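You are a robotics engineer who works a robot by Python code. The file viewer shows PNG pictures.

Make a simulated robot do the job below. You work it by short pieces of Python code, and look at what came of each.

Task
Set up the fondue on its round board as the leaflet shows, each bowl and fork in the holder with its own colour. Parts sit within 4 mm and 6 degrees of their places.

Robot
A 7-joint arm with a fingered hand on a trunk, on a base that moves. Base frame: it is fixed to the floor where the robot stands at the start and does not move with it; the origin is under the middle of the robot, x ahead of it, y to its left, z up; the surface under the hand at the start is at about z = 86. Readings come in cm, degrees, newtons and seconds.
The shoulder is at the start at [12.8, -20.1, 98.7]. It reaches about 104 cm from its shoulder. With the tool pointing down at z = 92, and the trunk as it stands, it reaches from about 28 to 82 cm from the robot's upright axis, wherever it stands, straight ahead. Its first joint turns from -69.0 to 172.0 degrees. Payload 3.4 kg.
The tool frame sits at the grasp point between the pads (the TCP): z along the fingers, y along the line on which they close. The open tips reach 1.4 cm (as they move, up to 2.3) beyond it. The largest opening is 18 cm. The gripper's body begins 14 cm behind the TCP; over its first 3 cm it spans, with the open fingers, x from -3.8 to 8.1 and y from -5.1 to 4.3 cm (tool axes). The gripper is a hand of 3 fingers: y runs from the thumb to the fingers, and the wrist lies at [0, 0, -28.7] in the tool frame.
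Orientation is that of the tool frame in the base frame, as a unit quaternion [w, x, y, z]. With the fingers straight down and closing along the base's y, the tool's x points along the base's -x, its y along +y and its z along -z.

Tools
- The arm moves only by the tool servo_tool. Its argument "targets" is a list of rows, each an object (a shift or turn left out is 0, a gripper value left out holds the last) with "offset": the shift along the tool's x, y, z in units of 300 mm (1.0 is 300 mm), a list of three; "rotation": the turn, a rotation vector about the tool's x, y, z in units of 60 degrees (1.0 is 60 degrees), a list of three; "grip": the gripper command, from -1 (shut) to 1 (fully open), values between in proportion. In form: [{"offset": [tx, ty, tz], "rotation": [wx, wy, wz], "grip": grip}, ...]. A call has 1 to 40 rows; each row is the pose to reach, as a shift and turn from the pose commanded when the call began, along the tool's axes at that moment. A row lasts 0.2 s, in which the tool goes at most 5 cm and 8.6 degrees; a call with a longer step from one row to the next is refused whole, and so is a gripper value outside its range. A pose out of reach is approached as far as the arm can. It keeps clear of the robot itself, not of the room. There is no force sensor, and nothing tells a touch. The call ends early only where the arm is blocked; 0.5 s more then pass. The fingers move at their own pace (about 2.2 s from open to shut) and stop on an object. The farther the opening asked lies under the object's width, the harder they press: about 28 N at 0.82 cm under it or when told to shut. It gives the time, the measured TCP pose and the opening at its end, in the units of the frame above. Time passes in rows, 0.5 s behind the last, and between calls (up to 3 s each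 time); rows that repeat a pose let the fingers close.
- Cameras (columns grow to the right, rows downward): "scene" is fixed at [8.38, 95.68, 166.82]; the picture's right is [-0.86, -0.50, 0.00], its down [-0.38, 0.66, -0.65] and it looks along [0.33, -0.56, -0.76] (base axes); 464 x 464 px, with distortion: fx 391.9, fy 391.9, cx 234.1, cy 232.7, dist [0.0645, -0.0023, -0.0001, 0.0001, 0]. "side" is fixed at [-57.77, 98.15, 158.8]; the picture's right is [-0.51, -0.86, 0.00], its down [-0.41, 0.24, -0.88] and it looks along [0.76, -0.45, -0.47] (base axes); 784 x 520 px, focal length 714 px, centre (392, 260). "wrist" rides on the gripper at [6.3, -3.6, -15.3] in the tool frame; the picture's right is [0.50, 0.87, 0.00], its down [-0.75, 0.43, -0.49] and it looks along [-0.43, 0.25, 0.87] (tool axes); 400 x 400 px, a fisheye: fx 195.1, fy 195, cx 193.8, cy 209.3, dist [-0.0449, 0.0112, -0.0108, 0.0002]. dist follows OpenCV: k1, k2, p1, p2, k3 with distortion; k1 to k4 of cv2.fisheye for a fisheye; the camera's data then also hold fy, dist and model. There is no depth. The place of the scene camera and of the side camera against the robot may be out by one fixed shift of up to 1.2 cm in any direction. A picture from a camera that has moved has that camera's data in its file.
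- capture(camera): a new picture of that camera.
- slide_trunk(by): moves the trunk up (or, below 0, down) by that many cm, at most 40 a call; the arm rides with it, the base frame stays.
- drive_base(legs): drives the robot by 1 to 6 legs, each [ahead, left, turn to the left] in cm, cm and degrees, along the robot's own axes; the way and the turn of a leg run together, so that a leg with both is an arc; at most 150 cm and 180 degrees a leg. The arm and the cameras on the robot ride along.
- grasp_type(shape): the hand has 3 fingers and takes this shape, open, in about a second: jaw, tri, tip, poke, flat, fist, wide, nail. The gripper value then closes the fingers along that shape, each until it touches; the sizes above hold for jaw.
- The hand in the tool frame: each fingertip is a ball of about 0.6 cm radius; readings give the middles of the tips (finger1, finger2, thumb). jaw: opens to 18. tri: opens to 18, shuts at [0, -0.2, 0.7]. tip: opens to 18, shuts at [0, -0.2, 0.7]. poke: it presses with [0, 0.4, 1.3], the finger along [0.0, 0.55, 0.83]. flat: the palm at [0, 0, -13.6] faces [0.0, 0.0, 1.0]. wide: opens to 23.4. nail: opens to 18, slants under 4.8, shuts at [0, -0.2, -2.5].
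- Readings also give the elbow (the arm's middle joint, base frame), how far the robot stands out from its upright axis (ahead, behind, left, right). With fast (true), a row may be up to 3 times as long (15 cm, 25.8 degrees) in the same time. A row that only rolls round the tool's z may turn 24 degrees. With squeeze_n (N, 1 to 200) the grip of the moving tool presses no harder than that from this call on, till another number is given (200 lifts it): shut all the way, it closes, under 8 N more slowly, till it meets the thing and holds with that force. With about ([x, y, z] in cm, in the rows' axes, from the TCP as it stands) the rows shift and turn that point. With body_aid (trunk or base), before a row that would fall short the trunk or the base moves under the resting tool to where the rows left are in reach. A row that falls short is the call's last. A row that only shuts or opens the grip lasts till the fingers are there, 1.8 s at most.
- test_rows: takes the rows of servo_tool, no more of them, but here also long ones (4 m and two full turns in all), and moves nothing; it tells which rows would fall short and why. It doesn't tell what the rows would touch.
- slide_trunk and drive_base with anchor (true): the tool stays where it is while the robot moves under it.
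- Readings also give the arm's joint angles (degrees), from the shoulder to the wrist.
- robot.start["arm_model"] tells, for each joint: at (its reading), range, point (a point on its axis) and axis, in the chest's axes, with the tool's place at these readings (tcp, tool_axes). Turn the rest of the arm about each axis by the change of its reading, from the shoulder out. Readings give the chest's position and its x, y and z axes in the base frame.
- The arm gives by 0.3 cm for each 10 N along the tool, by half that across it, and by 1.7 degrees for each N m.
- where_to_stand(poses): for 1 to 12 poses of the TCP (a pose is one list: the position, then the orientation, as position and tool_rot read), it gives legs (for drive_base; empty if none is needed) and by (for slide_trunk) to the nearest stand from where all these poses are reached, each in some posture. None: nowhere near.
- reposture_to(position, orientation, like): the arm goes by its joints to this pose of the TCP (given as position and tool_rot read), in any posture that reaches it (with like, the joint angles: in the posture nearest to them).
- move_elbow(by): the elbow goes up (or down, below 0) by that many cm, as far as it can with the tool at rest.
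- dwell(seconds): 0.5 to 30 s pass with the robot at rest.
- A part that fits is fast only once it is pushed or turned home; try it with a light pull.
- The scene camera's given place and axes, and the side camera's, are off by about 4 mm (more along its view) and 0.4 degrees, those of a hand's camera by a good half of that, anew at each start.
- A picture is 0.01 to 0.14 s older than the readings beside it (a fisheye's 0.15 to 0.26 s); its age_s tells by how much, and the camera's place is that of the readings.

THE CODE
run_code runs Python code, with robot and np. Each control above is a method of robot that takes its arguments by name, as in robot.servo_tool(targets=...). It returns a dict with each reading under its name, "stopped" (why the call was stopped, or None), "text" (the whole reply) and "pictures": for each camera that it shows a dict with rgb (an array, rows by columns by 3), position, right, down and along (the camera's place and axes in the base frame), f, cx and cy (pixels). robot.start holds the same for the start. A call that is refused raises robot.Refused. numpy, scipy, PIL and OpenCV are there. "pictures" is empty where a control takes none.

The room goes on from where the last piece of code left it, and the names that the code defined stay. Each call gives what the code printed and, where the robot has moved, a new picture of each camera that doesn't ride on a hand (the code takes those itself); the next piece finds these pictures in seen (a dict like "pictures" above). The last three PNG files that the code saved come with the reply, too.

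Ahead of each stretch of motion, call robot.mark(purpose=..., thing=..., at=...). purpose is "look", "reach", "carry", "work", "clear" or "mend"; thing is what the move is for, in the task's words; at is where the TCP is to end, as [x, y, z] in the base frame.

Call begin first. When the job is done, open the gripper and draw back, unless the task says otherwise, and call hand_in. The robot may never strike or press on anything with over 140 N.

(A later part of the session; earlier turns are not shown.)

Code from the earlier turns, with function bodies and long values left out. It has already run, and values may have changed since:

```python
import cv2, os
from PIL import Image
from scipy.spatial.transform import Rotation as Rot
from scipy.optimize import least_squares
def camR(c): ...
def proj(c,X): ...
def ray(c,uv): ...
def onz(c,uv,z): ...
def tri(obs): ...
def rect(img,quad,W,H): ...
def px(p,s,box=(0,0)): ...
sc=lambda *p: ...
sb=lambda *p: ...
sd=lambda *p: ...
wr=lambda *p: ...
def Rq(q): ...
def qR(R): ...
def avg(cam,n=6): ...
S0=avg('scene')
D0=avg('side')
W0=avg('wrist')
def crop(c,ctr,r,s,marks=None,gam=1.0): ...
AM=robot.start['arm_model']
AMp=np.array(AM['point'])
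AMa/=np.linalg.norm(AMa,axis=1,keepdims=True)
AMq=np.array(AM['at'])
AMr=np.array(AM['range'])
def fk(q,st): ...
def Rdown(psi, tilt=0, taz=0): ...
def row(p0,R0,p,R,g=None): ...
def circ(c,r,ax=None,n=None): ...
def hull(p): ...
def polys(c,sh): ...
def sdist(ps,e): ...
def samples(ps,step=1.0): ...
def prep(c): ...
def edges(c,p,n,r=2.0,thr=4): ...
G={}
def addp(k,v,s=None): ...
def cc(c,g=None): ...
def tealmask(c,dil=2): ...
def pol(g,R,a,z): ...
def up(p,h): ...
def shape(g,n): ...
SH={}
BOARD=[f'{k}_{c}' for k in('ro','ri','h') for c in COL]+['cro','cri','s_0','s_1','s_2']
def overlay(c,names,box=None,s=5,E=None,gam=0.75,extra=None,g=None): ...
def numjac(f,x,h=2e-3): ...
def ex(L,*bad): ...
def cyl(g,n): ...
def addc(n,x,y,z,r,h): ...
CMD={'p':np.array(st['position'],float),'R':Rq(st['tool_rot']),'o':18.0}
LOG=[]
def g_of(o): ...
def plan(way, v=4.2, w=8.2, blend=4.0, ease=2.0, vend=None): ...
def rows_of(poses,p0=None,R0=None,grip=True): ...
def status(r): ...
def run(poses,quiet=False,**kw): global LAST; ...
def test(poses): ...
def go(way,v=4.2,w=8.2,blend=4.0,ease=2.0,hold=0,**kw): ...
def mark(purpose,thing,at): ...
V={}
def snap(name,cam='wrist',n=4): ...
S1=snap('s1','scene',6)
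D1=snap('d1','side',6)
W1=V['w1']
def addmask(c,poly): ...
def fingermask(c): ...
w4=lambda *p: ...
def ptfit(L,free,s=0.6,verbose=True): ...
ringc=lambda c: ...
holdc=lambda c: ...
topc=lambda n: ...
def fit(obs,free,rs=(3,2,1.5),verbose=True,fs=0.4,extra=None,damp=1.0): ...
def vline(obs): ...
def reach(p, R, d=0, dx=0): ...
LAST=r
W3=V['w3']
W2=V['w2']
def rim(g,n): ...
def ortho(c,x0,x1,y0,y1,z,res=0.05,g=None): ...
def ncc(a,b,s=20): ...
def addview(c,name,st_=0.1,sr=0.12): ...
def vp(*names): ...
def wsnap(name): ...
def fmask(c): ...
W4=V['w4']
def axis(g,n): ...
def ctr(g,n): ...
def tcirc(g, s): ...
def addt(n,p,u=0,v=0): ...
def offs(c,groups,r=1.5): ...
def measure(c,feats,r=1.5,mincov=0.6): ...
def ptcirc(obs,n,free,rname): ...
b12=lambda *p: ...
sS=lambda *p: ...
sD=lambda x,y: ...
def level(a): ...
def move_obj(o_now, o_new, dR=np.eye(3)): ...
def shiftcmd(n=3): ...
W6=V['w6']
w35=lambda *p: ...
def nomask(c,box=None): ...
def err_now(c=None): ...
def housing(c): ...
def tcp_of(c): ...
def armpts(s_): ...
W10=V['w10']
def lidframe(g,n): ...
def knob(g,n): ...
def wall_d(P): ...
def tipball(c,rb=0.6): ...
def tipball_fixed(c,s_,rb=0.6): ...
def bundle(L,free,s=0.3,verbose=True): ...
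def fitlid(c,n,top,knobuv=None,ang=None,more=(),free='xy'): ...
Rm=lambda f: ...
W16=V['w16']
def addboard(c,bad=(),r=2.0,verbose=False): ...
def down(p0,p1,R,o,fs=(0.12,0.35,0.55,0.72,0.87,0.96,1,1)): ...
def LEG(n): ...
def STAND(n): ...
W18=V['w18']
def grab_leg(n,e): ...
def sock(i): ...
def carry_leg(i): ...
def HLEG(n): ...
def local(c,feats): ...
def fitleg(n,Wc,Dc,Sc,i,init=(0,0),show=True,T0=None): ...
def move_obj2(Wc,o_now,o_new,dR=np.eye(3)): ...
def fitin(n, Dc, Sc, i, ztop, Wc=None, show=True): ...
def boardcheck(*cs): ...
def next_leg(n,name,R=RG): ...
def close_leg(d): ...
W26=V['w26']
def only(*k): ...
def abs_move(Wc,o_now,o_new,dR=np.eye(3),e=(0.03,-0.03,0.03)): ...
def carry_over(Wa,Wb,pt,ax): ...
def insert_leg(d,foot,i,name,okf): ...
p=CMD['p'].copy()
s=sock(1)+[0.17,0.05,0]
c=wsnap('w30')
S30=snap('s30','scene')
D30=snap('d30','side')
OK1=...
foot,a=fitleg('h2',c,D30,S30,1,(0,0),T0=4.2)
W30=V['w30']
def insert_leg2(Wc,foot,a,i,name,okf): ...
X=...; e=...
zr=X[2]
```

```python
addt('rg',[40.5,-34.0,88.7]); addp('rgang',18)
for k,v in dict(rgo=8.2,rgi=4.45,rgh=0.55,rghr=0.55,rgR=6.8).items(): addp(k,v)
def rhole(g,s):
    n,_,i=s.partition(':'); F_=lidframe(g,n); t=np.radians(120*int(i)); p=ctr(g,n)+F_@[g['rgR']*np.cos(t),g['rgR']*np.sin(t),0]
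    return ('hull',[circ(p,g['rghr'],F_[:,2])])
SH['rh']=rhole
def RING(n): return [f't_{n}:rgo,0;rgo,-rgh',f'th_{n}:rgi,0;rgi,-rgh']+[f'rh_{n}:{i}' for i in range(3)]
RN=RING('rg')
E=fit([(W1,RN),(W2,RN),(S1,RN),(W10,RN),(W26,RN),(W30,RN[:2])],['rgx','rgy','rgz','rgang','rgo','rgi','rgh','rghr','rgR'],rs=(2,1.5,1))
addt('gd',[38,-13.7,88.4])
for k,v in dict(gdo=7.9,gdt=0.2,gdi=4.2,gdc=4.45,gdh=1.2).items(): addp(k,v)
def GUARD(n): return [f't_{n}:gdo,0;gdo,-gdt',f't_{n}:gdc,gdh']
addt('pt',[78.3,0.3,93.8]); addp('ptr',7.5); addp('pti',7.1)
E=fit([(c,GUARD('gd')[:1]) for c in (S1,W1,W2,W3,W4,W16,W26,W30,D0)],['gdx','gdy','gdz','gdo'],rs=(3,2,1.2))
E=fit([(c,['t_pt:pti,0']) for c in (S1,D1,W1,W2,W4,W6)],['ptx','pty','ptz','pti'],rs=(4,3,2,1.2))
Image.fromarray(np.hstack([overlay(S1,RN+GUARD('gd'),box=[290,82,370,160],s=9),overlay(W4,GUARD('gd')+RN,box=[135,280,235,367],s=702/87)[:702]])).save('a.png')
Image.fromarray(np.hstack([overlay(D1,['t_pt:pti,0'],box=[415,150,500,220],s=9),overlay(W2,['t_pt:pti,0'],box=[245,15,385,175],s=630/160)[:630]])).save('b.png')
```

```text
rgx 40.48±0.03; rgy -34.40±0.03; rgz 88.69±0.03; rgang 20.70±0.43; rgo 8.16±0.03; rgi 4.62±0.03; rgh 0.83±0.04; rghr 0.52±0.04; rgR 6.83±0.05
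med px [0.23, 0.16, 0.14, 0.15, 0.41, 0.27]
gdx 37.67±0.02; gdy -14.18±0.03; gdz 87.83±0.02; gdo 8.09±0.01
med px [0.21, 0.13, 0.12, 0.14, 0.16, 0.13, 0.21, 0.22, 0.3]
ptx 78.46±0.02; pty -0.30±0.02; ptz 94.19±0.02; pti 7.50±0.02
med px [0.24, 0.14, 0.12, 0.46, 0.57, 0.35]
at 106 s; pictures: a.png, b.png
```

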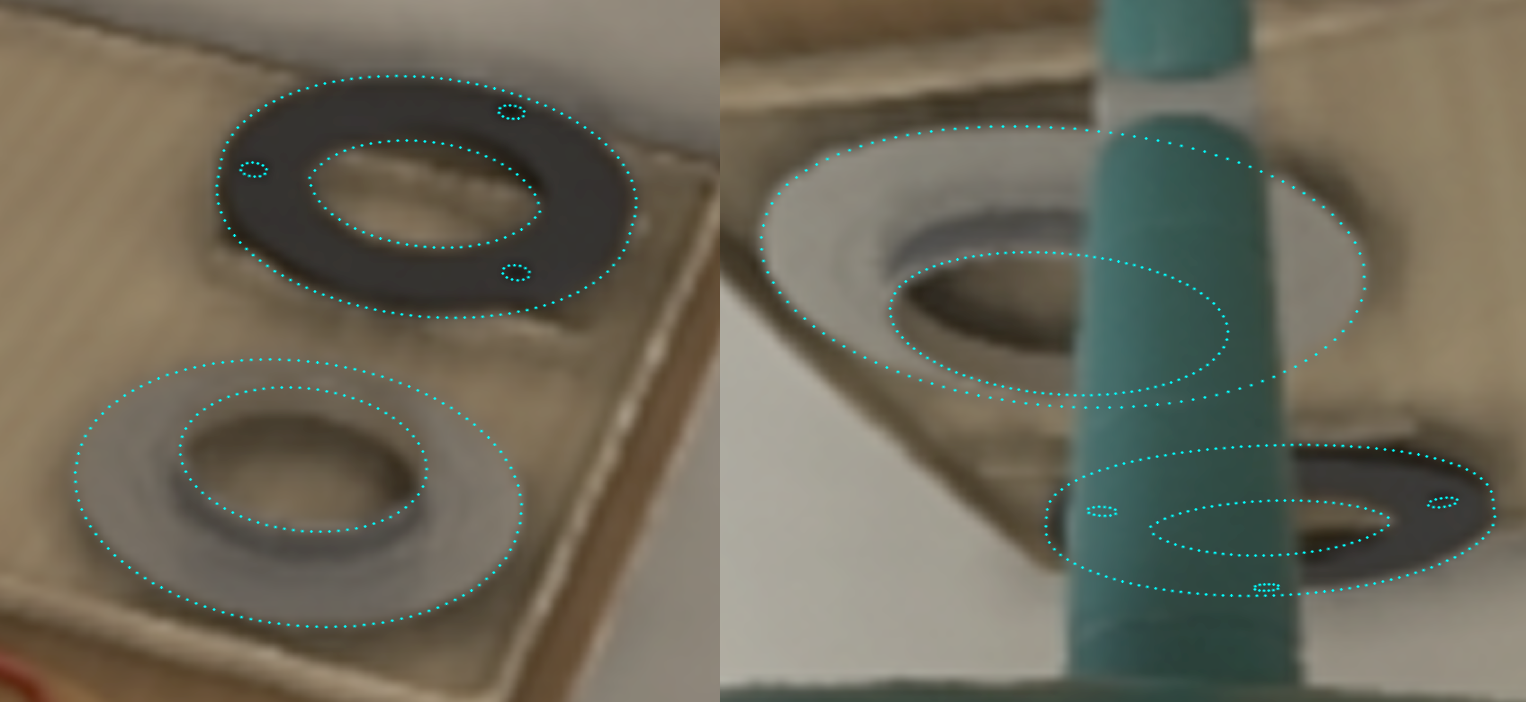

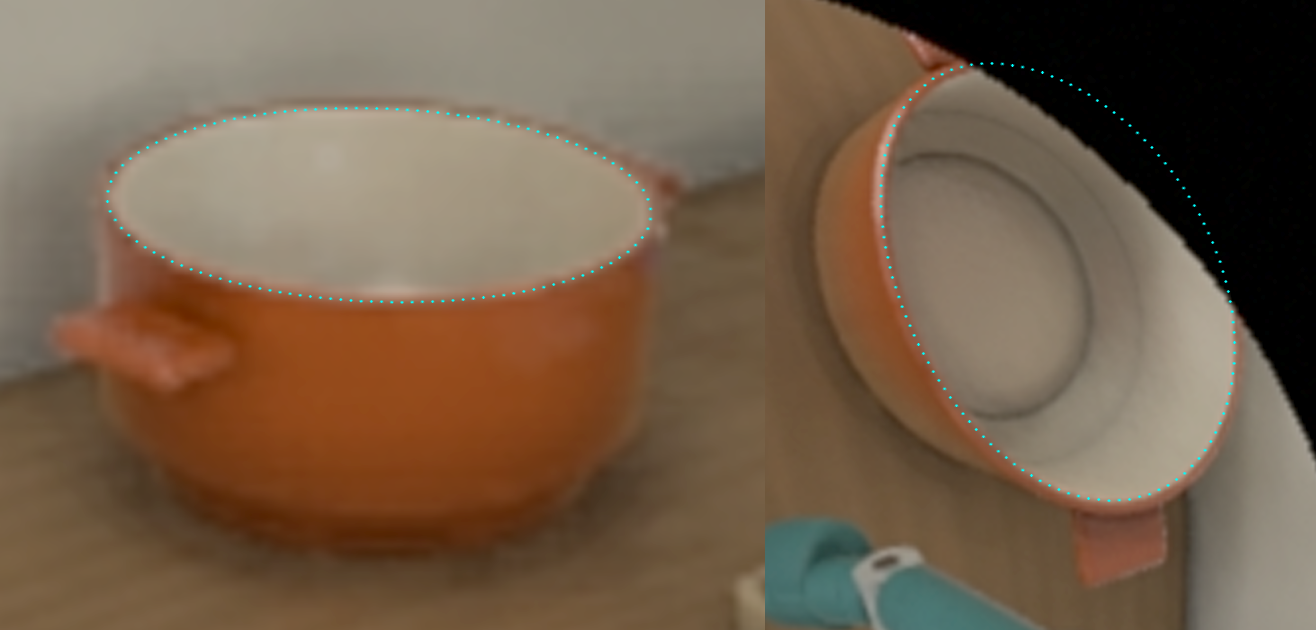

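```python
def rodr(a,t):
    K=np.array([[0,-a[2],a[1]],[a[2],0,-a[0]],[-a[1],a[0],0]]); return np.eye(3)+np.sin(t)*K+(1-np.cos(t))*K@K
TAX=Rot.from_matrix(np.array(AM['tool_axes']).T).as_matrix()
def fk2(q,C,c0):
    R=np.eye(3); t=np.zeros(3); pts=[]; ax=[]
    for i in range(7):
        pts.append(R@AMp[i]+t); ax.append(R@AMa[i]); Ri=rodr(AMa[i],np.radians(q[i]-AMq[i])); t=R@(AMp[i]-Ri@AMp[i])+t; R=R@Ri
    return C@(R@np.array(AM['tcp'])+t)+c0+[0.38,0.05,-0.28],C@R@TAX,np.array(pts)@C.T+c0,np.array(ax)@C.T
def swivel(J):
    u=J[5]-J[1]; u/=np.linalg.norm(u); e=J[3]-J[1]; e-=u*(e@u); up_=np.array([0,0,1.])-u*u[2]; up_/=np.linalg.norm(up_); return np.degrees(np.arctan2(e@np.cross(u,up_),e@up_))
def chest(d=0,dz=0,dx=0,s_=None):
    s_=s_ or LAST; return Rot.from_matrix(np.array(s_['chest axes']).T).as_matrix(),np.array(s_['chest position'])+[-0.095*d+dx,d,dz]
def ik(p,R,sw,ch,q0):
    def res(q):
        p_,R_,J,A=fk2(q,*ch); return np.r_[p_-p,Rot.from_matrix(R_@R.T).as_rotvec()*30,((swivel(J)-sw+180)%360-180)*0.2]
    r=least_squares(res,q0,max_nfev=40); return r.x,np.linalg.norm(r.fun)
def scan(p,R,ch,sws=range(0,131,10),q0=None,show=True):
    q=np.array(q0 if q0 is not None else [147,25,-95,90,-55,95,0.]); out=[]; sws=list(sws)
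    q,_=ik(np.array(p,float),R,70,ch,q); qs=q.copy()
    for seq in ([s for s in sws if s>=70],[s for s in sws if s<70][::-1]):
        q=qs.copy()
        for sw in seq:
            q,e=ik(np.array(p,float),R,sw,ch,q); p_,R_,J,A=fk2(q,*ch); qq=q.copy(); qq[6]=(qq[6]+180)%360-180
            m=np.minimum(qq-AMr[:,0],AMr[:,1]-qq)
            out.append((sw,e,qq,m[:6].min(),J,A))
    out.sort(key=lambda o:o[0]); return out
def hous(J,A): return np.vstack([circ(J[5]-A[5]*10.3,3.5,A[5],12),circ(J[5]+A[5]*4,4.5,A[5],12)])
def summ(p,R,ch):
    o=[x for x in scan(p,R,ch) if x[1]<0.3 and x[3]>0]
    if not o: return 'none'
    b=max(o,key=lambda x:min(x[3],15)-abs(x[0]-68)*0.01)
    return f'sw {o[0][0]}..{o[-1][0]} best {b[0]} margin {b[3]:.0f} q {b[2].round().astype(int).tolist()} elbow {b[4][3].round().astype(int).tolist()} wall: elbow {wall_d(b[4][3])[0]:.0f} hous {wall_d(hous(b[4],b[5])).min():.1f}'
print([round(swivel(fk(l['joint angles'],l)[2])) for l in LOG[::3]])
POS={'ring':[40.6,-34,88.3],'ringup':[41,-31,98],'ringpl':[43.8,17.8,96.3],'pot':[78.3,0.3,92],'potup':[74,2,101],'potpl':[43.8,17.8,103],'pothov':[43.8,17.8,107],'guard':[38,-13.7,89.7],'guardhov':[43.8,17.8,110]}
for d,dz,dx in ((0,0,0),(8,0,0),(15,0,0),(8,10,-4)):
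    print('d',d,'dz',dz)
    for k,p in POS.items(): print('  ',k,summ(p,Rdown(0),chest(d,dz,dx)))
```

```text
[72, 71, 80, 79, 74, 77, 61, 71, 72, 58, 76, 57, 69]
d 0 dz 0
   ring sw 50..100 best 70 margin 23 q [48, 124, -26, 108, -60, 86, -88] elbow [5, -39, 118] wall: elbow 10 hous 1.0
   ringup sw 50..90 best 70 margin 18 q [43, 129, -12, 102, -52, 95, -88] elbow [6, -37, 122] wall: elbow 12 hous 3.9
   ringpl sw 50..90 best 70 margin 21 q [149, 22, -94, 101, -53, 93, -11] elbow [41, -18, 121] wall: elbow 28 hous 56.5
   pot sw 50..100 best 70 margin 17 q [138, 16, -118, 38, -59, 98, -72] elbow [46, -14, 114] wall: elbow 31 hous 31.4
   potup sw 50..90 best 60 margin 13 q [150, 14, -129, 42, -46, 102, -71] elbow [43, -13, 121] wall: elbow 32 hous 33.4
   potpl sw 50..90 best 70 margin 15 q [154, 20, -92, 93, -49, 100, -14] elbow [39, -17, 124] wall: elbow 29 hous 56.1
   pothov sw 60..80 best 70 margin 10 q [156, 19, -91, 88, -48, 105, -16] elbow [38, -16, 125] wall: elbow 30 hous 55.8
   guard sw 100..100 best 100 margin 6 q [150, 76, -97, 127, -64, 109, -36] elbow [21, -43, 106] wall: elbow 4 hous 22.5
   guardhov sw 60..80 best 70 margin 7 q [158, 18, -90, 83, -46, 108, -18] elbow [37, -15, 126] wall: elbow 31 hous 55.5
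d 8 dz 0
   ring sw 40..100 best 70 margin 24 q [48, 123, -30, 96, -61, 87, -100] elbow [5, -31, 118] wall: elbow 17 hous 0.6
   ringup none
   ringpl sw 60..100 best 70 margin 15 q [155, 34, -102, 107, -52, 93, -19] elbow [36, -17, 122] wall: elbow 29 hous 55.3
   pot sw 60..100 best 70 margin 16 q [138, 21, -122, 36, -59, 99, -80] elbow [44, -10, 114] wall: elbow 35 hous 31.6
   potup sw 50..90 best 60 margin 13 q [151, 19, -134, 41, -46, 102, -79] elbow [41, -9, 121] wall: elbow 36 hous 33.7
   potpl sw 60..90 best 70 margin 11 q [159, 32, -100, 99, -48, 100, -22] elbow [34, -16, 124] wall: elbow 30 hous 54.9
   pothov sw 60..80 best 70 margin 9 q [161, 30, -99, 94, -46, 104, -24] elbow [34, -15, 125] wall: elbow 31 hous 54.7
   guard none
   guardhov sw 70..80 best 70 margin 7 q [163, 29, -98, 89, -44, 108, -26] elbow [33, -14, 126] wall: elbow 32 hous 54.5
d 15 dz 0
   ring sw 30..100 best 70 margin 26 q [44, 121, -31, 84, -62, 89, -110] elbow [6, -25, 117] wall: elbow 23 hous 0.7
   ringup sw 40..90 best 70 margin 18 q [39, 127, -20, 80, -56, 97, -110] elbow [6, -23, 121] wall: elbow 26 hous 3.6
   ringpl sw 70..100 best 80 margin 15 q [151, 44, -98, 110, -56, 100, -23] elbow [33, -16, 118] wall: elbow 30 hous 54.8
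   pot sw 60..110 best 70 margin 16 q [138, 24, -127, 30, -57, 99, -89] elbow [43, -5, 113] wall: elbow 41 hous 31.7
   potup sw 60..90 best 70 margin 9 q [147, 24, -126, 35, -56, 106, -85] elbow [40, -5, 118] wall: elbow 40 hous 34.0
   potpl sw 70..90 best 80 margin 9 q [156, 41, -96, 102, -52, 106, -26] elbow [32, -14, 120] wall: elbow 32 hous 54.4
   pothov sw 70..80 best 80 margin 5 q [159, 39, -96, 96, -50, 110, -28] elbow [32, -13, 122] wall: elbow 33 hous 54.2
   guard none
   guardhov sw 80..80 best 80 margin 2 q [161, 37, -96, 91, -48, 113, -29] elbow [31, -12, 123] wall: elbow 34 hous 54.0
d 8 dz 10
   ring sw 30..100 best 70 margin 33 q [40, 114, -30, 96, -69, 79, -96] elbow [5, -34, 123] wall: elbow 14 hous 0.7
   ringup none
   ringpl sw 50..100 best 70 margin 23 q [147, 33, -107, 109, -61, 84, -20] elbow [35, -17, 127] wall: elbow 29 hous 55.2
   pot sw 60..130 best 70 margin 23 q [129, 18, -124, 28, -58, 92, -84] elbow [43, -7, 118] wall: elbow 38 hous 31.8
   potup sw 50..100 best 70 margin 18 q [138, 21, -121, 39, -59, 97, -77] elbow [40, -10, 124] wall: elbow 36 hous 33.6
   potpl sw 50..100 best 70 margin 18 q [152, 33, -105, 104, -56, 90, -23] elbow [33, -17, 130] wall: elbow 30 hous 54.8
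   pothov sw 60..90 best 70 margin 16 q [154, 32, -104, 100, -53, 94, -25] elbow [32, -16, 132] wall: elbow 30 hous 54.6
   guard none
   guardhov sw 60..90 best 70 margin 14 q [156, 31, -103, 97, -51, 97, -26] elbow [32, -16, 133] wall: elbow 31 hous 54.4
at 106 s; pictures: none, as the robot has not moved
```

```python
print('chair feet',onz(cc(W18),[w35(172,745),w35(412,912),w35(515,997),w35(548,993),w35(597,1093),w35(172,848)],0).round(0))
print(onz(cc(W0),[wr(938,167),wr(1036,262)],0).round(0))
def summ(p,R,ch,pref=72):
    o=[x for x in scan(p,R,ch,range(40,111,10)) if x[1]<0.3 and x[3]>0]
    if not o: return 'none'
    b=max(o,key=lambda x:min(x[3],12)-abs(x[0]-pref)*0.1)
    return f'sw {o[0][0]}..{o[-1][0]} best {b[0]} margin {b[3]:.0f} q {b[2].round().astype(int).tolist()} elbow {b[4][3].round().astype(int).tolist()} wall: elbow {wall_d(b[4][3])[0]:.0f} hous {wall_d(hous(b[4],b[5])).min():.1f}'
POS={'ring':[40.5,-34.4,88.3],'ringup':[41,-31,97],'mid':[42,-5,101],'ringpl':[43.8,17.8,96.3],'guard':[37.7,-14.2,89.5],'guardup':[39,-10,102],'guardhov':[43.8,17.8,109]}
for d,dx in ((8,-14),(8,-18),(14,-16),(14,-20)):
    print('d',d,'dx',dx)
    for k,p in POS.items(): print('  ',k,summ(p,Rdown(0),chest(d,0,dx)))
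```

```text
chair feet [[ -83.  113.   -0.]
 [ -89.   36.    0.]
 [-103.   -0.    0.]
 [ -95.   -7.    0.]
 [-137.  -46.    0.]
 [-123.  109.    0.]]
[[-79.  74.   0.]
 [-82. 112.   0.]]
d 8 dx -14
   ring sw 100..100 best 100 margin 5 q [148, 77, -108, 73, -88, 110, -95] elbow [7, -35, 105] wall: elbow 13 hous 0.3
   ringup none
   mid sw 80..90 best 80 margin 7 q [163, 50, -119, 85, -60, 105, -59] elbow [15, -26, 119] wall: elbow 22 hous 29.4
   ringpl sw 50..90 best 70 margin 20 q [150, 26, -108, 83, -56, 95, -37] elbow [25, -13, 120] wall: elbow 34 hous 53.2
   guard sw 90..100 best 90 margin 10 q [160, 70, -120, 100, -72, 103, -62] elbow [9, -33, 110] wall: elbow 15 hous 20.6
   guardup sw 90..90 best 90 margin 2 q [162, 57, -113, 87, -64, 113, -61] elbow [12, -29, 116] wall: elbow 19 hous 24.7
   guardhov sw 50..80 best 70 margin 6 q [157, 20, -106, 66, -51, 109, -44] elbow [23, -9, 125] wall: elbow 38 hous 52.7
d 8 dx -18
   ring sw 80..100 best 90 margin 12 q [155, 69, -124, 65, -81, 103, -97] elbow [6, -33, 109] wall: elbow 15 hous 0.3
   ringup sw 90..90 best 90 margin 5 q [161, 62, -124, 60, -77, 110, -96] elbow [7, -31, 113] wall: elbow 17 hous 3.6
   mid sw 70..90 best 80 margin 9 q [158, 46, -116, 77, -62, 106, -62] elbow [14, -24, 119] wall: elbow 24 hous 29.3
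   ringpl sw 40..90 best 70 margin 19 q [148, 23, -109, 75, -57, 96, -42] elbow [23, -11, 120] wall: elbow 36 hous 52.8
   guard sw 80..100 best 90 margin 12 q [151, 66, -112, 93, -74, 103, -65] elbow [8, -32, 109] wall: elbow 16 hous 20.6
   guardup sw 80..90 best 80 margin 3 q [167, 51, -125, 80, -60, 107, -67] elbow [9, -27, 119] wall: elbow 22 hous 24.6
   guardhov sw 40..80 best 60 margin 9 q [160, 15, -119, 57, -44, 106, -54] elbow [19, -6, 126] wall: elbow 42 hous 52.1
d 14 dx -16
   ring sw 90..100 best 90 margin 11 q [158, 70, -128, 57, -82, 104, -107] elbow [6, -28, 108] wall: elbow 21 hous 0.2
   ringup sw 90..90 best 90 margin 5 q [164, 63, -129, 53, -79, 110, -106] elbow [8, -26, 113] wall: elbow 23 hous 3.5
   mid sw 80..90 best 80 margin 5 q [165, 51, -125, 78, -62, 106, -69] elbow [11, -21, 119] wall: elbow 28 hous 29.3
   ringpl sw 50..90 best 70 margin 18 q [152, 31, -113, 81, -57, 96, -45] elbow [21, -10, 120] wall: elbow 37 hous 52.6
   guard none
   guardup sw 90..90 best 90 margin 2 q [164, 58, -118, 78, -68, 113, -72] elbow [9, -24, 116] wall: elbow 25 hous 24.7
   guardhov sw 50..80 best 70 margin 6 q [158, 24, -112, 63, -52, 109, -53] elbow [20, -5, 125] wall: elbow 42 hous 52.2
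d 14 dx -20
   ring sw 80..110 best 80 margin 11 q [156, 62, -136, 48, -72, 99, -111] elbow [6, -25, 111] wall: elbow 23 hous 0.3
   ringup sw 80..90 best 80 margin 9 q [160, 55, -137, 43, -69, 106, -110] elbow [8, -23, 115] wall: elbow 26 hous 3.6
   mid sw 70..90 best 80 margin 8 q [159, 47, -121, 69, -64, 107, -73] elbow [11, -19, 118] wall: elbow 30 hous 29.4
   ringpl sw 50..90 best 70 margin 18 q [149, 28, -113, 72, -58, 97, -50] elbow [19, -8, 119] wall: elbow 40 hous 52.3
   guard sw 80..100 best 90 margin 11 q [151, 66, -115, 83, -76, 104, -75] elbow [5, -26, 109] wall: elbow 22 hous 20.7
   guardup sw 80..90 best 80 margin 3 q [167, 51, -129, 71, -63, 107, -78] elbow [7, -21, 119] wall: elbow 28 hous 24.8
   guardhov sw 40..70 best 60 margin 9 q [161, 18, -125, 54, -44, 106, -62] elbow [16, -2, 126] wall: elbow 46 hous 51.9
at 106 s; pictures: none, as the robot has not moved
```

```python
p=CMD['p'].copy(); R0=CMD['R']
mark('clear','leg',p+[0,0,14])
run([(p+[0,0,0.4],R0,0.0),(p+[0,0,0.4],R0,4.5)],quiet=True)
def resync(r,keepR=False):
    global LAST
    LAST=r; LOG.append({k:v for k,v in r.items() if k!='pictures'}); CMD['p']=np.array(r['position'],float)
    if not keepR: CMD['R']=Rq(r['tool_rot'])
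r=robot.slide_trunk(by=14); print(r['text']); resync(r,True)
c=wsnap('w32'); S32=snap('s32','scene'); D32=snap('d32','side')
Image.fromarray(overlay(c,BOARD,box=[0,0,400,380],s=3.5)).save('a.png')
```

```text
time_s: 110.5
position: [39.89, 23.4, 107.01]
tool_rot: [0.005, 0.999, 0.045, 0.01]
opening: 4.66
shape: jaw
fingertips: [[2.49, 1.43, 0.75], [-2.49, 1.44, 0.72], [0.05, -2.94, 0.69]]
joint angles: [119.3, 11.6, -80.3, 93.9, -69.2, 102.5, -9.0]
elbow: [40.32, -10.96, 127.55]
trunk travel left (down, up): [-24.1, 30.1]
robot x, y, heading: [-1.1, 14.06, 0.1]
stands out: [52.4, 26.6, 25.7, 31.5]
chest position: [3.11, 13.79, 113.26]
chest axes: [[0.99, 0.0016, -0.1408], [-0.0013, 1.0, 0.0019], [0.1408, -0.0017, 0.99]]
at 110 s; pictures: scene, side, a.png
```

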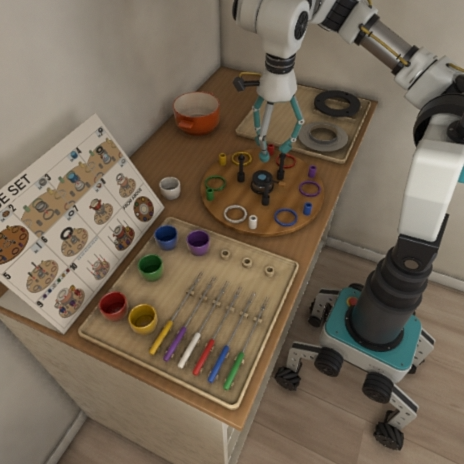

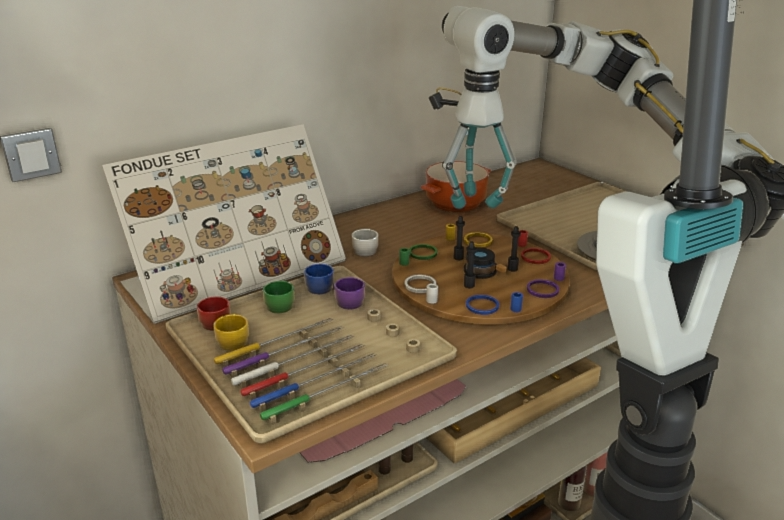

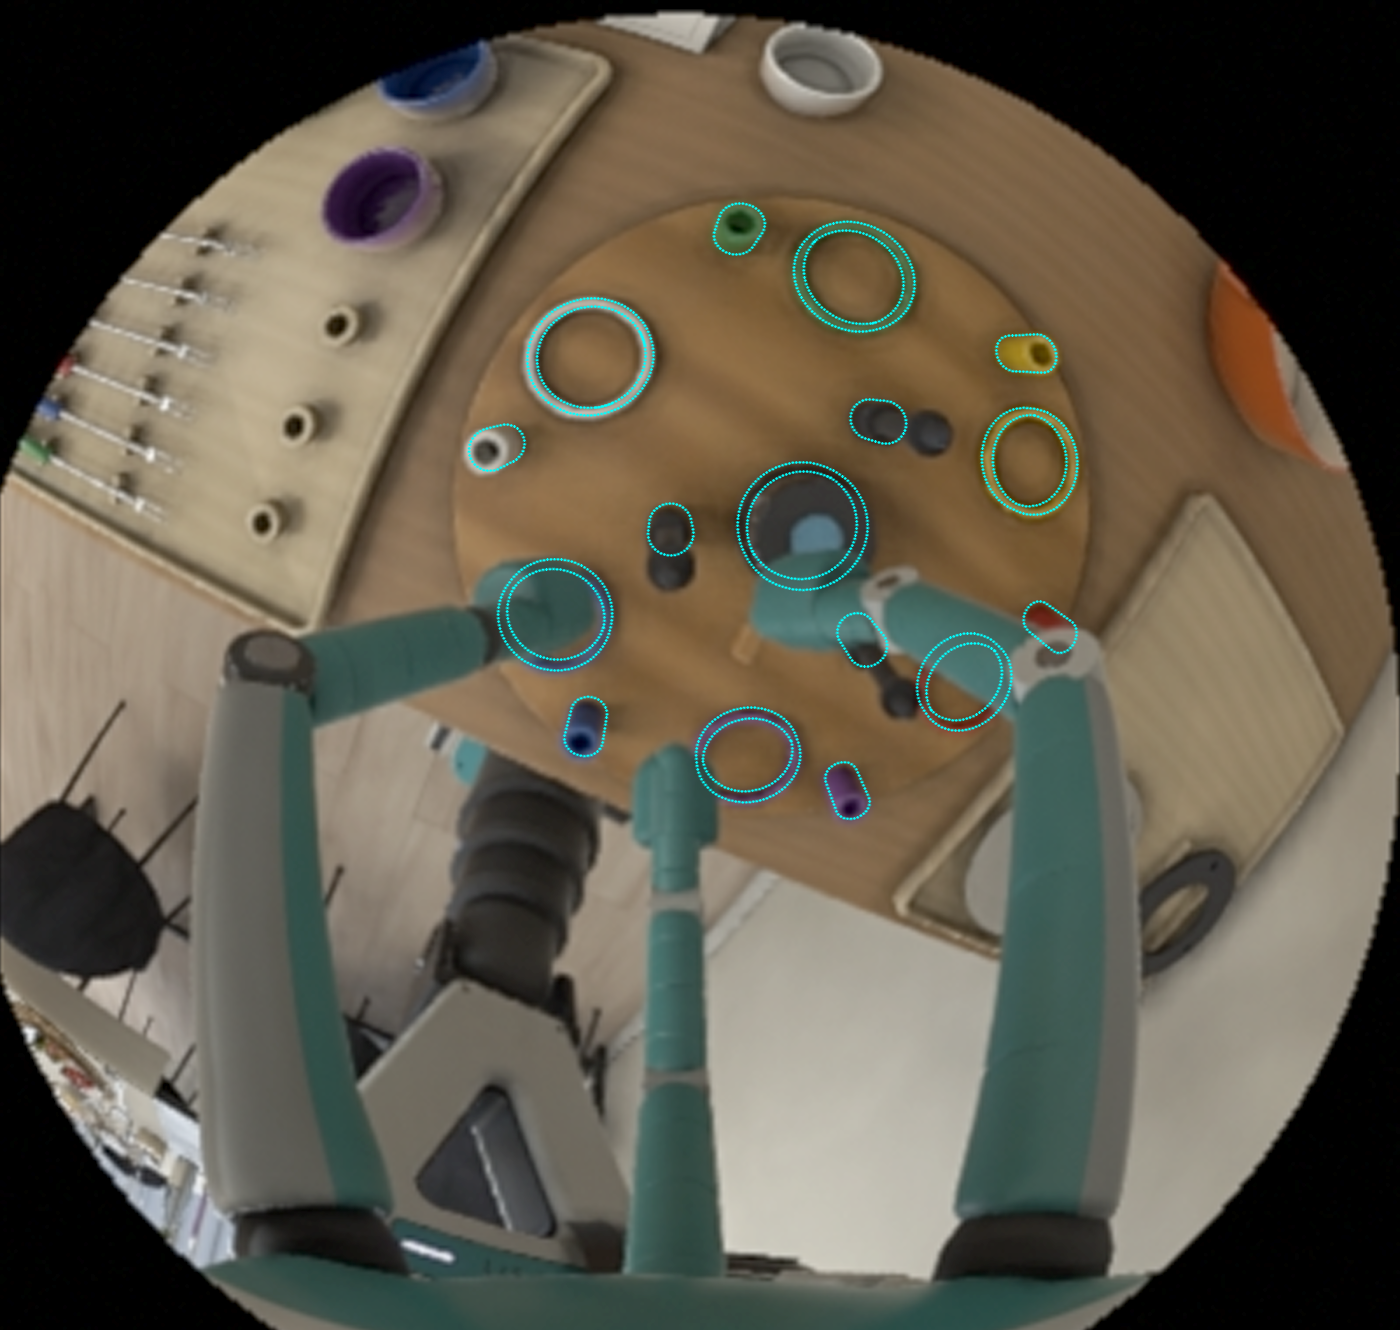

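```python
W32=V['w32']
POS={'ring':[40.5,-34.4,88.3],'ringup':[41,-31,97],'mid':[43,-8,101],'ringpl':[43.8,17.8,96.3],'guard':[37.7,-14.2,89.5],'guardup':[39,-10,102],'guardhov':[43.8,17.8,109]}
for d,dx in ((6,0),(6,-6),(10,-9),(6,-12)):
    print('d',d,'dx',dx)
    for k,p in POS.items(): print('  ',k,summ(p,Rdown(0),chest(d,0,dx)))
    sh_=np.array([-0.095*d+dx,d,0])
    for nm,way in (('ring',[[42,-10,103],[41,-32,98],[40.5,-34.4,88.3]]),('guard',[[39,-10,103],[37.7,-14.2,89.5]])):
        ps=plan([(np.array(w_)-sh_,Rdown(0),None) for w_ in way]); print('    test',nm,test(ps))
```

```text
d 6 dx 0
   ring sw 40..100 best 70 margin 38 q [17, 109, -22, 96, -72, 76, -92] elbow [5, -37, 125] wall: elbow 12 hous 0.4
   ringup none
   mid sw 70..100 best 80 margin 18 q [151, 63, -129, 110, -67, 92, -50] elbow [18, -34, 127] wall: elbow 14 hous 26.7
   ringpl sw 40..100 best 70 margin 34 q [128, 30, -108, 106, -66, 81, -20] elbow [35, -17, 129] wall: elbow 29 hous 55.2
   guard sw 90..110 best 90 margin 22 q [137, 83, -123, 121, -83, 93, -53] elbow [11, -38, 116] wall: elbow 10 hous 20.8
   guardup sw 80..100 best 90 margin 14 q [147, 71, -118, 115, -69, 101, -48] elbow [15, -36, 123] wall: elbow 12 hous 25.1
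   guardhov sw 40..100 best 70 margin 23 q [137, 29, -104, 97, -56, 92, -25] elbow [32, -16, 135] wall: elbow 30 hous 54.5
    test ring True
    test guard True
d 6 dx -6
   ring sw 40..90 best 70 margin 37 q [-10, 109, 4, 86, -71, 78, -92] elbow [5, -37, 124] wall: elbow 12 hous 0.4
   ringup sw 90..110 best 90 margin 11 q [153, 78, -136, 86, -81, 99, -85] elbow [6, -37, 120] wall: elbow 11 hous 4.1
   mid sw 70..100 best 80 margin 22 q [140, 58, -121, 99, -69, 93, -54] elbow [16, -32, 127] wall: elbow 16 hous 26.5
   ringpl sw 40..110 best 70 margin 33 q [126, 27, -110, 95, -66, 82, -28] elbow [30, -15, 129] wall: elbow 31 hous 54.2
   guard sw 80..110 best 90 margin 22 q [117, 76, -103, 111, -84, 93, -56] elbow [10, -37, 116] wall: elbow 11 hous 20.7
   guardup sw 80..100 best 80 margin 17 q [151, 63, -130, 105, -67, 93, -55] elbow [12, -33, 128] wall: elbow 15 hous 24.8
   guardhov sw 40..100 best 70 margin 21 q [135, 25, -106, 86, -57, 94, -33] elbow [27, -14, 134] wall: elbow 33 hous 53.6
    test ring True
    test guard True
d 10 dx -9
   ring sw 40..90 best 70 margin 36 q [-25, 110, 18, 74, -69, 79, -100] elbow [5, -32, 123] wall: elbow 16 hous 0.2
   ringup sw 90..110 best 90 margin 16 q [139, 75, -123, 74, -82, 99, -93] elbow [5, -33, 120] wall: elbow 16 hous 3.7
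   mid sw 70..100 best 80 margin 21 q [139, 58, -122, 91, -70, 94, -63] elbow [13, -28, 126] wall: elbow 20 hous 26.3
   ringpl sw 40..110 best 70 margin 32 q [126, 30, -113, 91, -66, 83, -36] elbow [26, -13, 128] wall: elbow 33 hous 53.4
   guard sw 80..110 best 80 margin 12 q [142, 72, -135, 102, -78, 85, -65] elbow [7, -32, 121] wall: elbow 16 hous 20.6
   guardup sw 80..100 best 80 margin 16 q [150, 62, -131, 97, -68, 94, -63] elbow [9, -29, 127] wall: elbow 19 hous 24.6
   guardhov sw 40..100 best 70 margin 21 q [136, 28, -110, 82, -58, 94, -40] elbow [23, -12, 134] wall: elbow 35 hous 52.9
    test ring True
    test guard True
d 6 dx -12
   ring sw 80..110 best 80 margin 15 q [134, 73, -132, 74, -79, 86, -93] elbow [5, -36, 119] wall: elbow 12 hous 0.4
   ringup sw 80..110 best 90 margin 16 q [130, 71, -114, 75, -82, 99, -88] elbow [6, -36, 120] wall: elbow 13 hous 3.9
   mid sw 60..100 best 70 margin 15 q [143, 49, -132, 88, -62, 87, -62] elbow [13, -28, 130] wall: elbow 20 hous 26.3
   ringpl sw 40..110 best 70 margin 31 q [124, 24, -111, 83, -65, 84, -36] elbow [25, -13, 128] wall: elbow 34 hous 53.3
   guard sw 70..110 best 80 margin 24 q [130, 67, -123, 100, -78, 85, -61] elbow [8, -35, 121] wall: elbow 14 hous 20.6
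   guardup sw 70..100 best 80 margin 21 q [140, 58, -122, 94, -68, 94, -59] elbow [10, -31, 127] wall: elbow 17 hous 24.7
   guardhov sw 40..100 best 70 margin 20 q [132, 21, -108, 74, -58, 95, -41] elbow [23, -11, 133] wall: elbow 36 hous 52.9
    test ring True
    test guard True
at 110 s; pictures: scene, side
```

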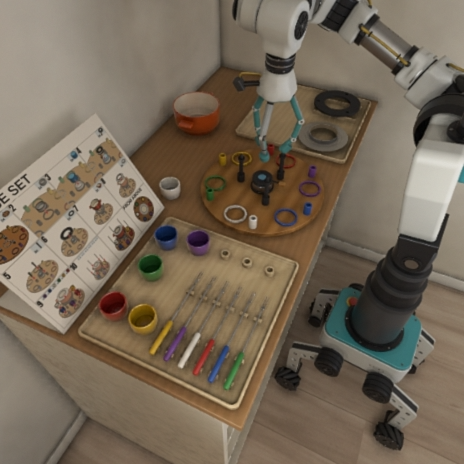

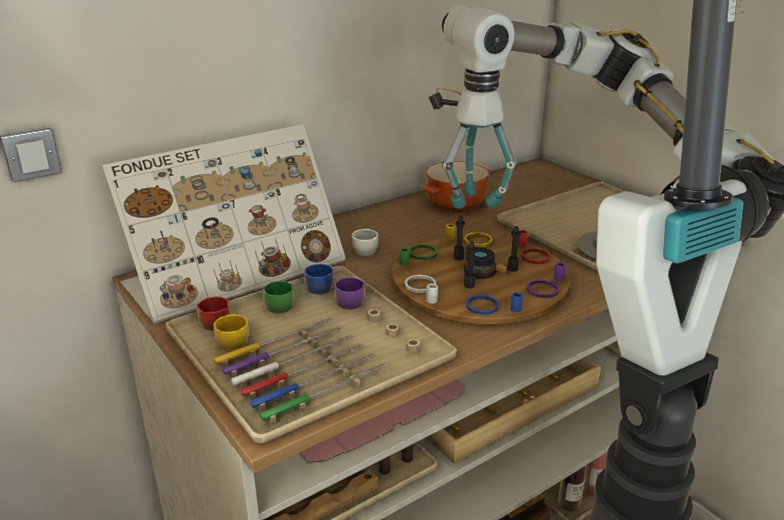

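```python
rg=ctr(G,'rg')
mark('reach','stand ring',[rg[0],rg[1],88.4])
r=robot.drive_base(legs=[[-0.95,10,0]],anchor=True); resync(r,True); status(r)
RR=Rdown(32,3,95)
ps=plan([([42,-8,103],Rdown(20,1,95),14),(rg+[-0.1,2.5,10],RR,18),(rg+[-0.1,1.3,6],RR,18)],blend=6)
assert test(ps+[(rg+[0,0,-0.5],RR,18)])
run(ps); print(LAST['stands out'],LAST['robot x, y, heading'])
c=wsnap('w33'); S33=snap('s33','scene'); D33=snap('d33','side')
Image.fromarray(overlay(c,RN+GUARD('gd'),box=[0,0,400,380],s=3.5,gam=0.65)).save('a.png')
p_,R_,J,A=fk2(LAST['joint angles'],*chest()); print(wall_d(J[3]),wall_d(hous(J,A)).min(),A[5].round(2))
```

```text
t 113.3 stop None pos [39.98, 23.77, 106.87] err [0. 0. 0.] rot err [0.06 0.15 0.16] open 4.66
   q [117.2, 26.2, -78.2, 103.0, -69.3, 105.6, -13.9] elbow [37.12, -9.57, 125.31] chest [2.21, 24.01, 113.33] tips [[2.49, 1.43, 0.75], [-2.49, 1.44, 0.72], [0.05, -2.94, 0.69]]
t 117.3 stop None pos [40.28, -33.19, 94.78] err [-0.1  -0.09  0.09] rot err [-0.29  0.04 -0.06] open 18.0
   q [106.9, 91.4, -81.5, 91.6, -93.6, 107.2, -122.9] elbow [5.95, -34.35, 113.76] chest [2.13, 23.69, 113.1] tips [[8.41, 4.8, 0.71], [-8.31, 4.83, 0.72], [0.04, -9.69, 0.68]]
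[53.0, 26.5, 25.4, 67.9] [-2.28, 24.17, 0.1]
[13.64707967] 3.38112314672823 [ 0.02  1.   -0.06]
at 117 s; pictures: scene, side, a.png
```

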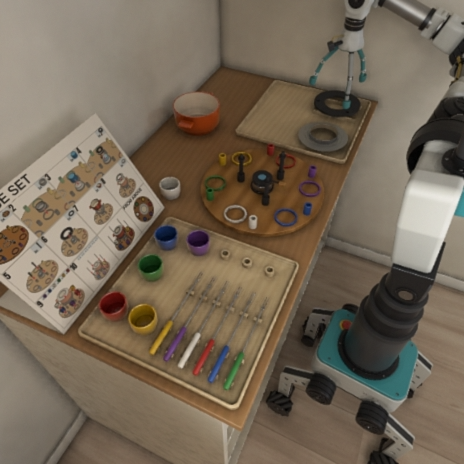

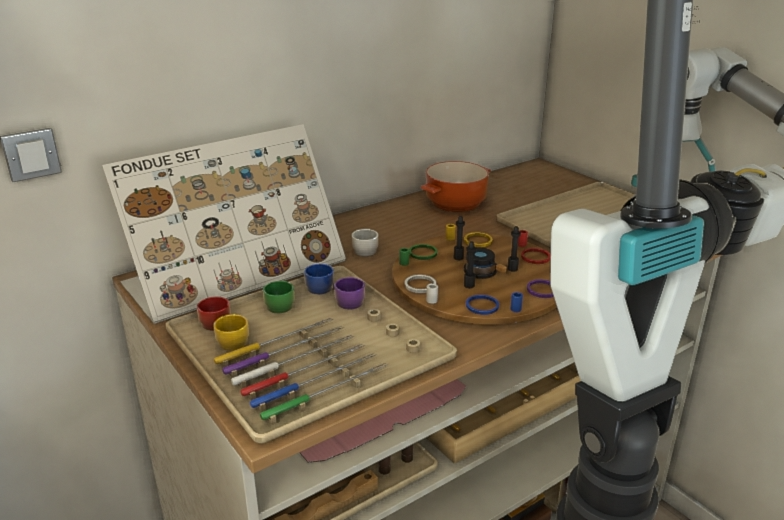

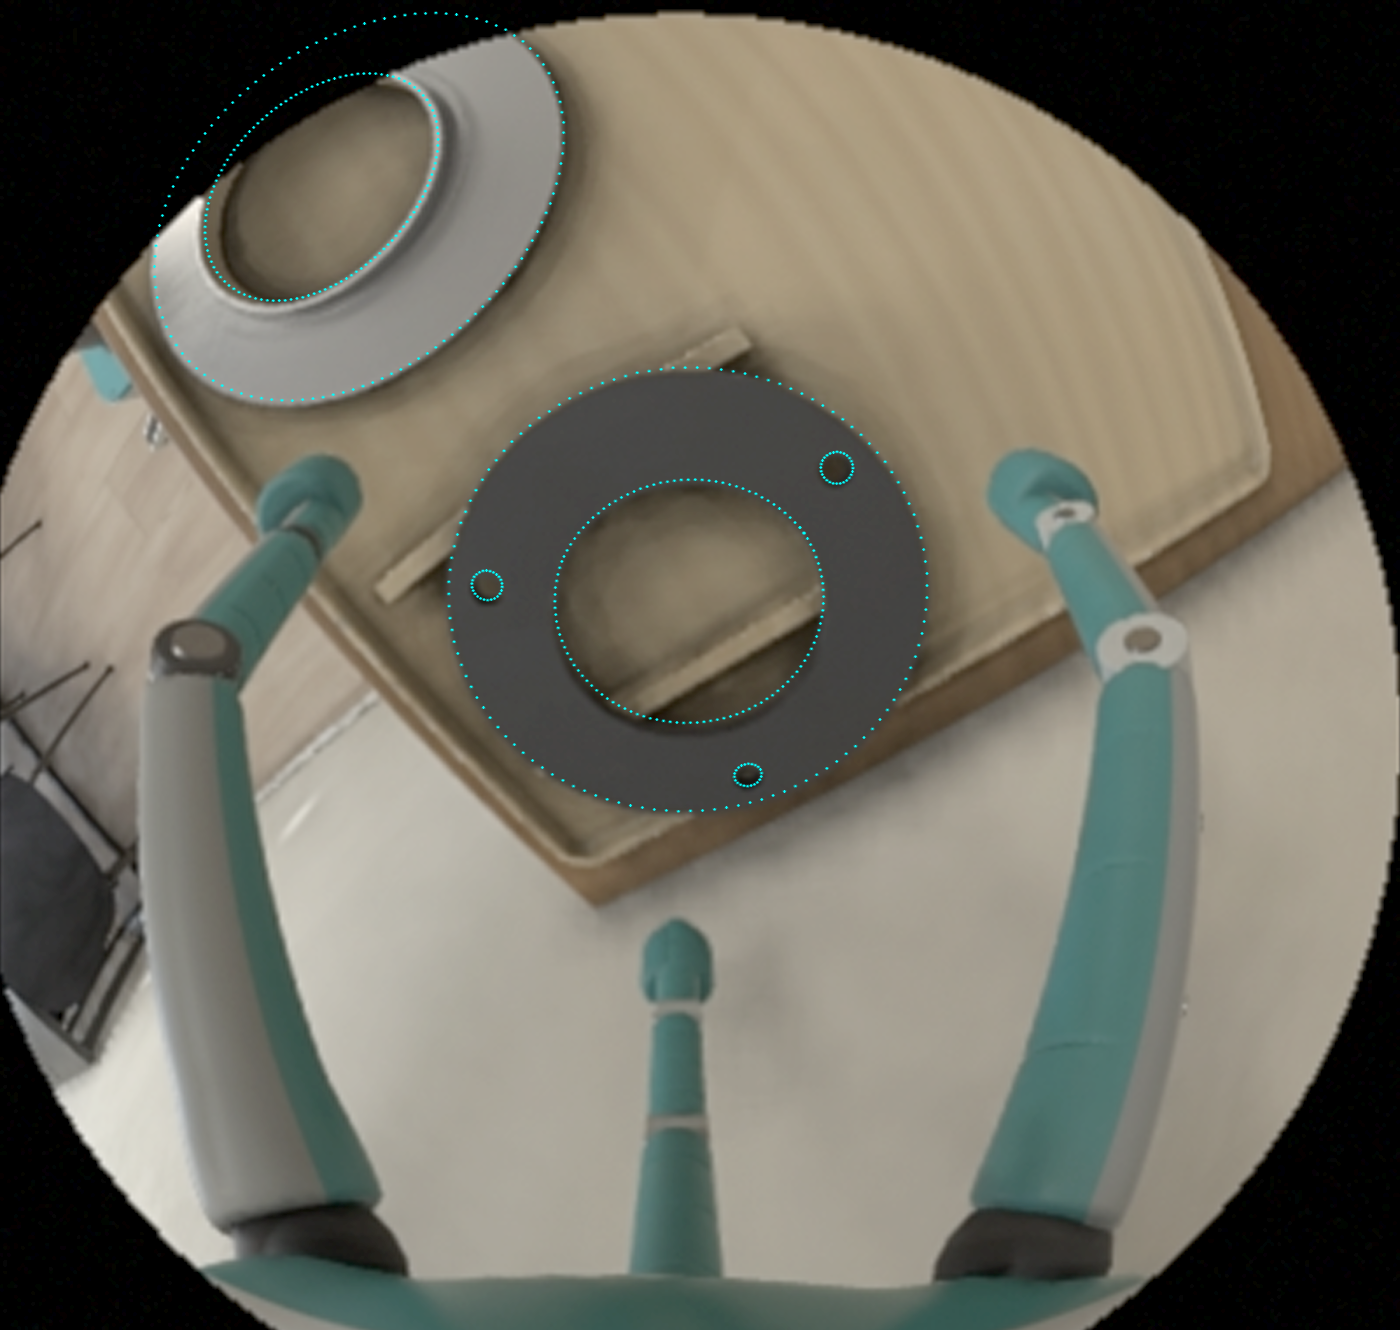

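```python
W33=V['w33']
RT_=['t_rg:rgo,0;rgo,-rgh','th_rg:rgi,0;rgi,-rgh']+RN[2:]
E=fit([(W1,RN),(W2,RN),(S1,RN),(W10,RN),(W33,RN)],['rgx','rgy','rgz','rgang','rgo','rgi','rgh','rghr','rgR']+vp('w33'),rs=(1.5,1))
rg=ctr(G,'rg')
im=ortho(W33,26,56,-48,-20,87.7,0.03); im=(255*(im/255.)**0.7).astype(np.uint8)
f=lambda p:(int((p[0]-26)/0.03),int((-20-p[1])/0.03))
for psi,col in ((32,(255,0,255)),):
    R_=Rdown(psi,3,95)
    for t in ([8.3,4.8,0.7],[-8.3,4.8,0.7],[0,-9.6,0.7]):
        t=np.array(t); q=np.r_[rg[:2],88.4]+R_@t; q2=np.r_[rg[:2],88.4]+R_@(t*[1.05,1.05,1]); print(q.round(2))
        cv2.circle(im,f(q),20,col,1); cv2.circle(im,f(q2),36,col,1)
cv2.circle(im,f(rg),int(G['rgo']/0.03),(0,255,255),1)
Image.fromarray(im).save('a.png')
print(tri([(cc(W33),w35(745,333)),(cc(W2),px((502,250),8,(75,230)))]))
```

```text
rgx 40.49±0.03; rgy -34.41±0.03; rgz 88.72±0.03; rgang 20.90±0.21; rgo 8.19±0.02; rgi 4.60±0.02; rgh 0.80±0.03; rghr 0.55±0.02; rgR 6.81±0.03; w33t0 0.06±0.04; w33t1 0.07±0.04; w33t2 -0.05±0.05; w33r0 -0.04±0.09; w33r1 -0.00±0.09; w33r2 -0.01±0.10
med px [0.19, 0.19, 0.12, 0.14, 0.15]
[ 50.07 -34.12  87.73]
[ 35.99 -42.91  88.12]
[ 35.4  -26.32  87.25]
(array([ 46.43785299, -26.93701548,  88.12171375]), [array([1. , 0.2]), array([-0.5, -0.3])])
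at 117 s; pictures: a.png
```

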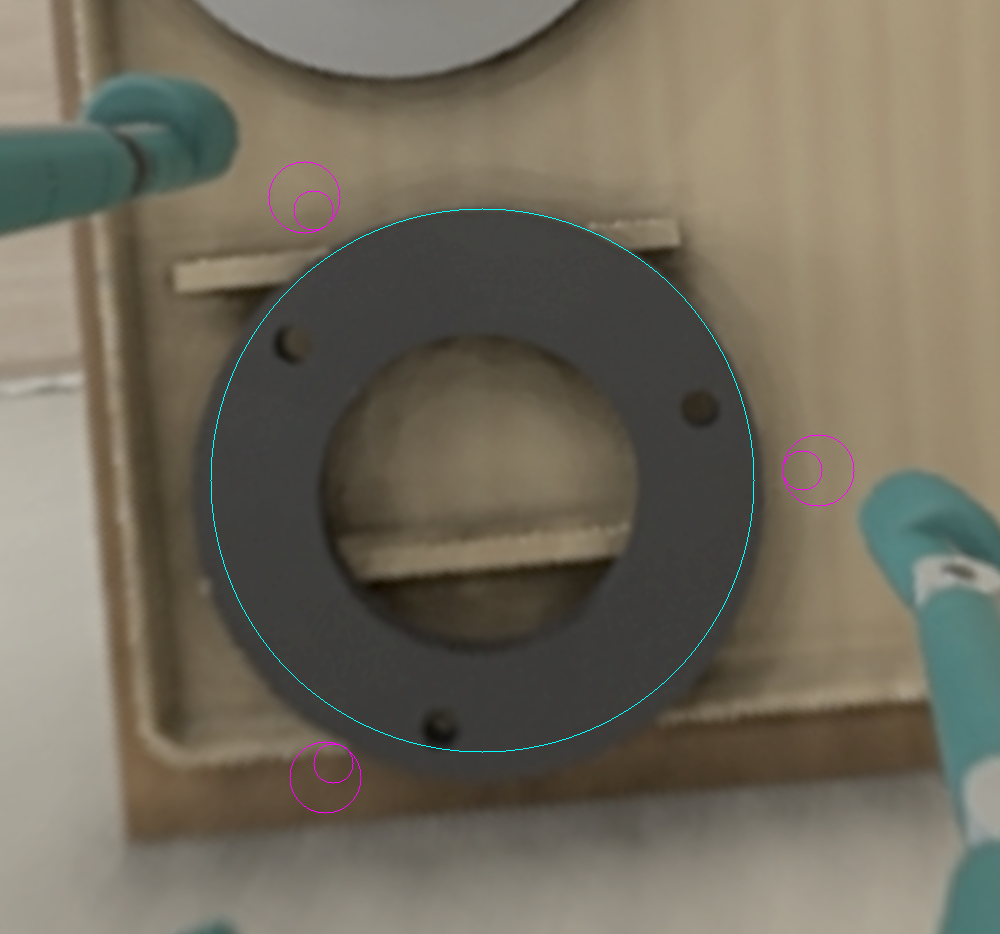

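```python
RR=Rdown(17,3,95); tcp=np.r_[rg[:2],87.8]-RR@[0,0,0.7]; e=np.array([0.0,-0.03,0.02]); p1=tcp-e
mark('reach','stand ring',tcp)
ps=plan([(p1+[0,0,2.6],RR,18),(p1,RR,18)],v=1.6,w=6,blend=1,ease=2)
ps+=[ps[-1],(p1,RR,0.0)]
assert test(ps); run(ps,squeeze_n=7.5); print(LAST['stands out'])
c=wsnap('w34')
Image.fromarray(overlay(c,RN,box=[40,70,350,310],s=4.5,gam=0.6)).save('a.png')
```

```text
t 120.5 stop None pos [40.53, -34.4, 88.64] err [ 0.05 -0.05  0.16] rot err [-0.35  0.11  0.15] open 16.08
   q [101.2, 93.2, -84.9, 91.3, -93.5, 97.8, -109.4] elbow [5.07, -34.38, 113.26] chest [2.14, 23.7, 113.11] tips [[7.24, 4.24, 0.84], [-7.37, 4.28, 0.7], [0.01, -8.63, 0.7]]
[52.4, 26.5, 25.4, 68.4]
at 121 s; pictures: scene, side, a.png
```

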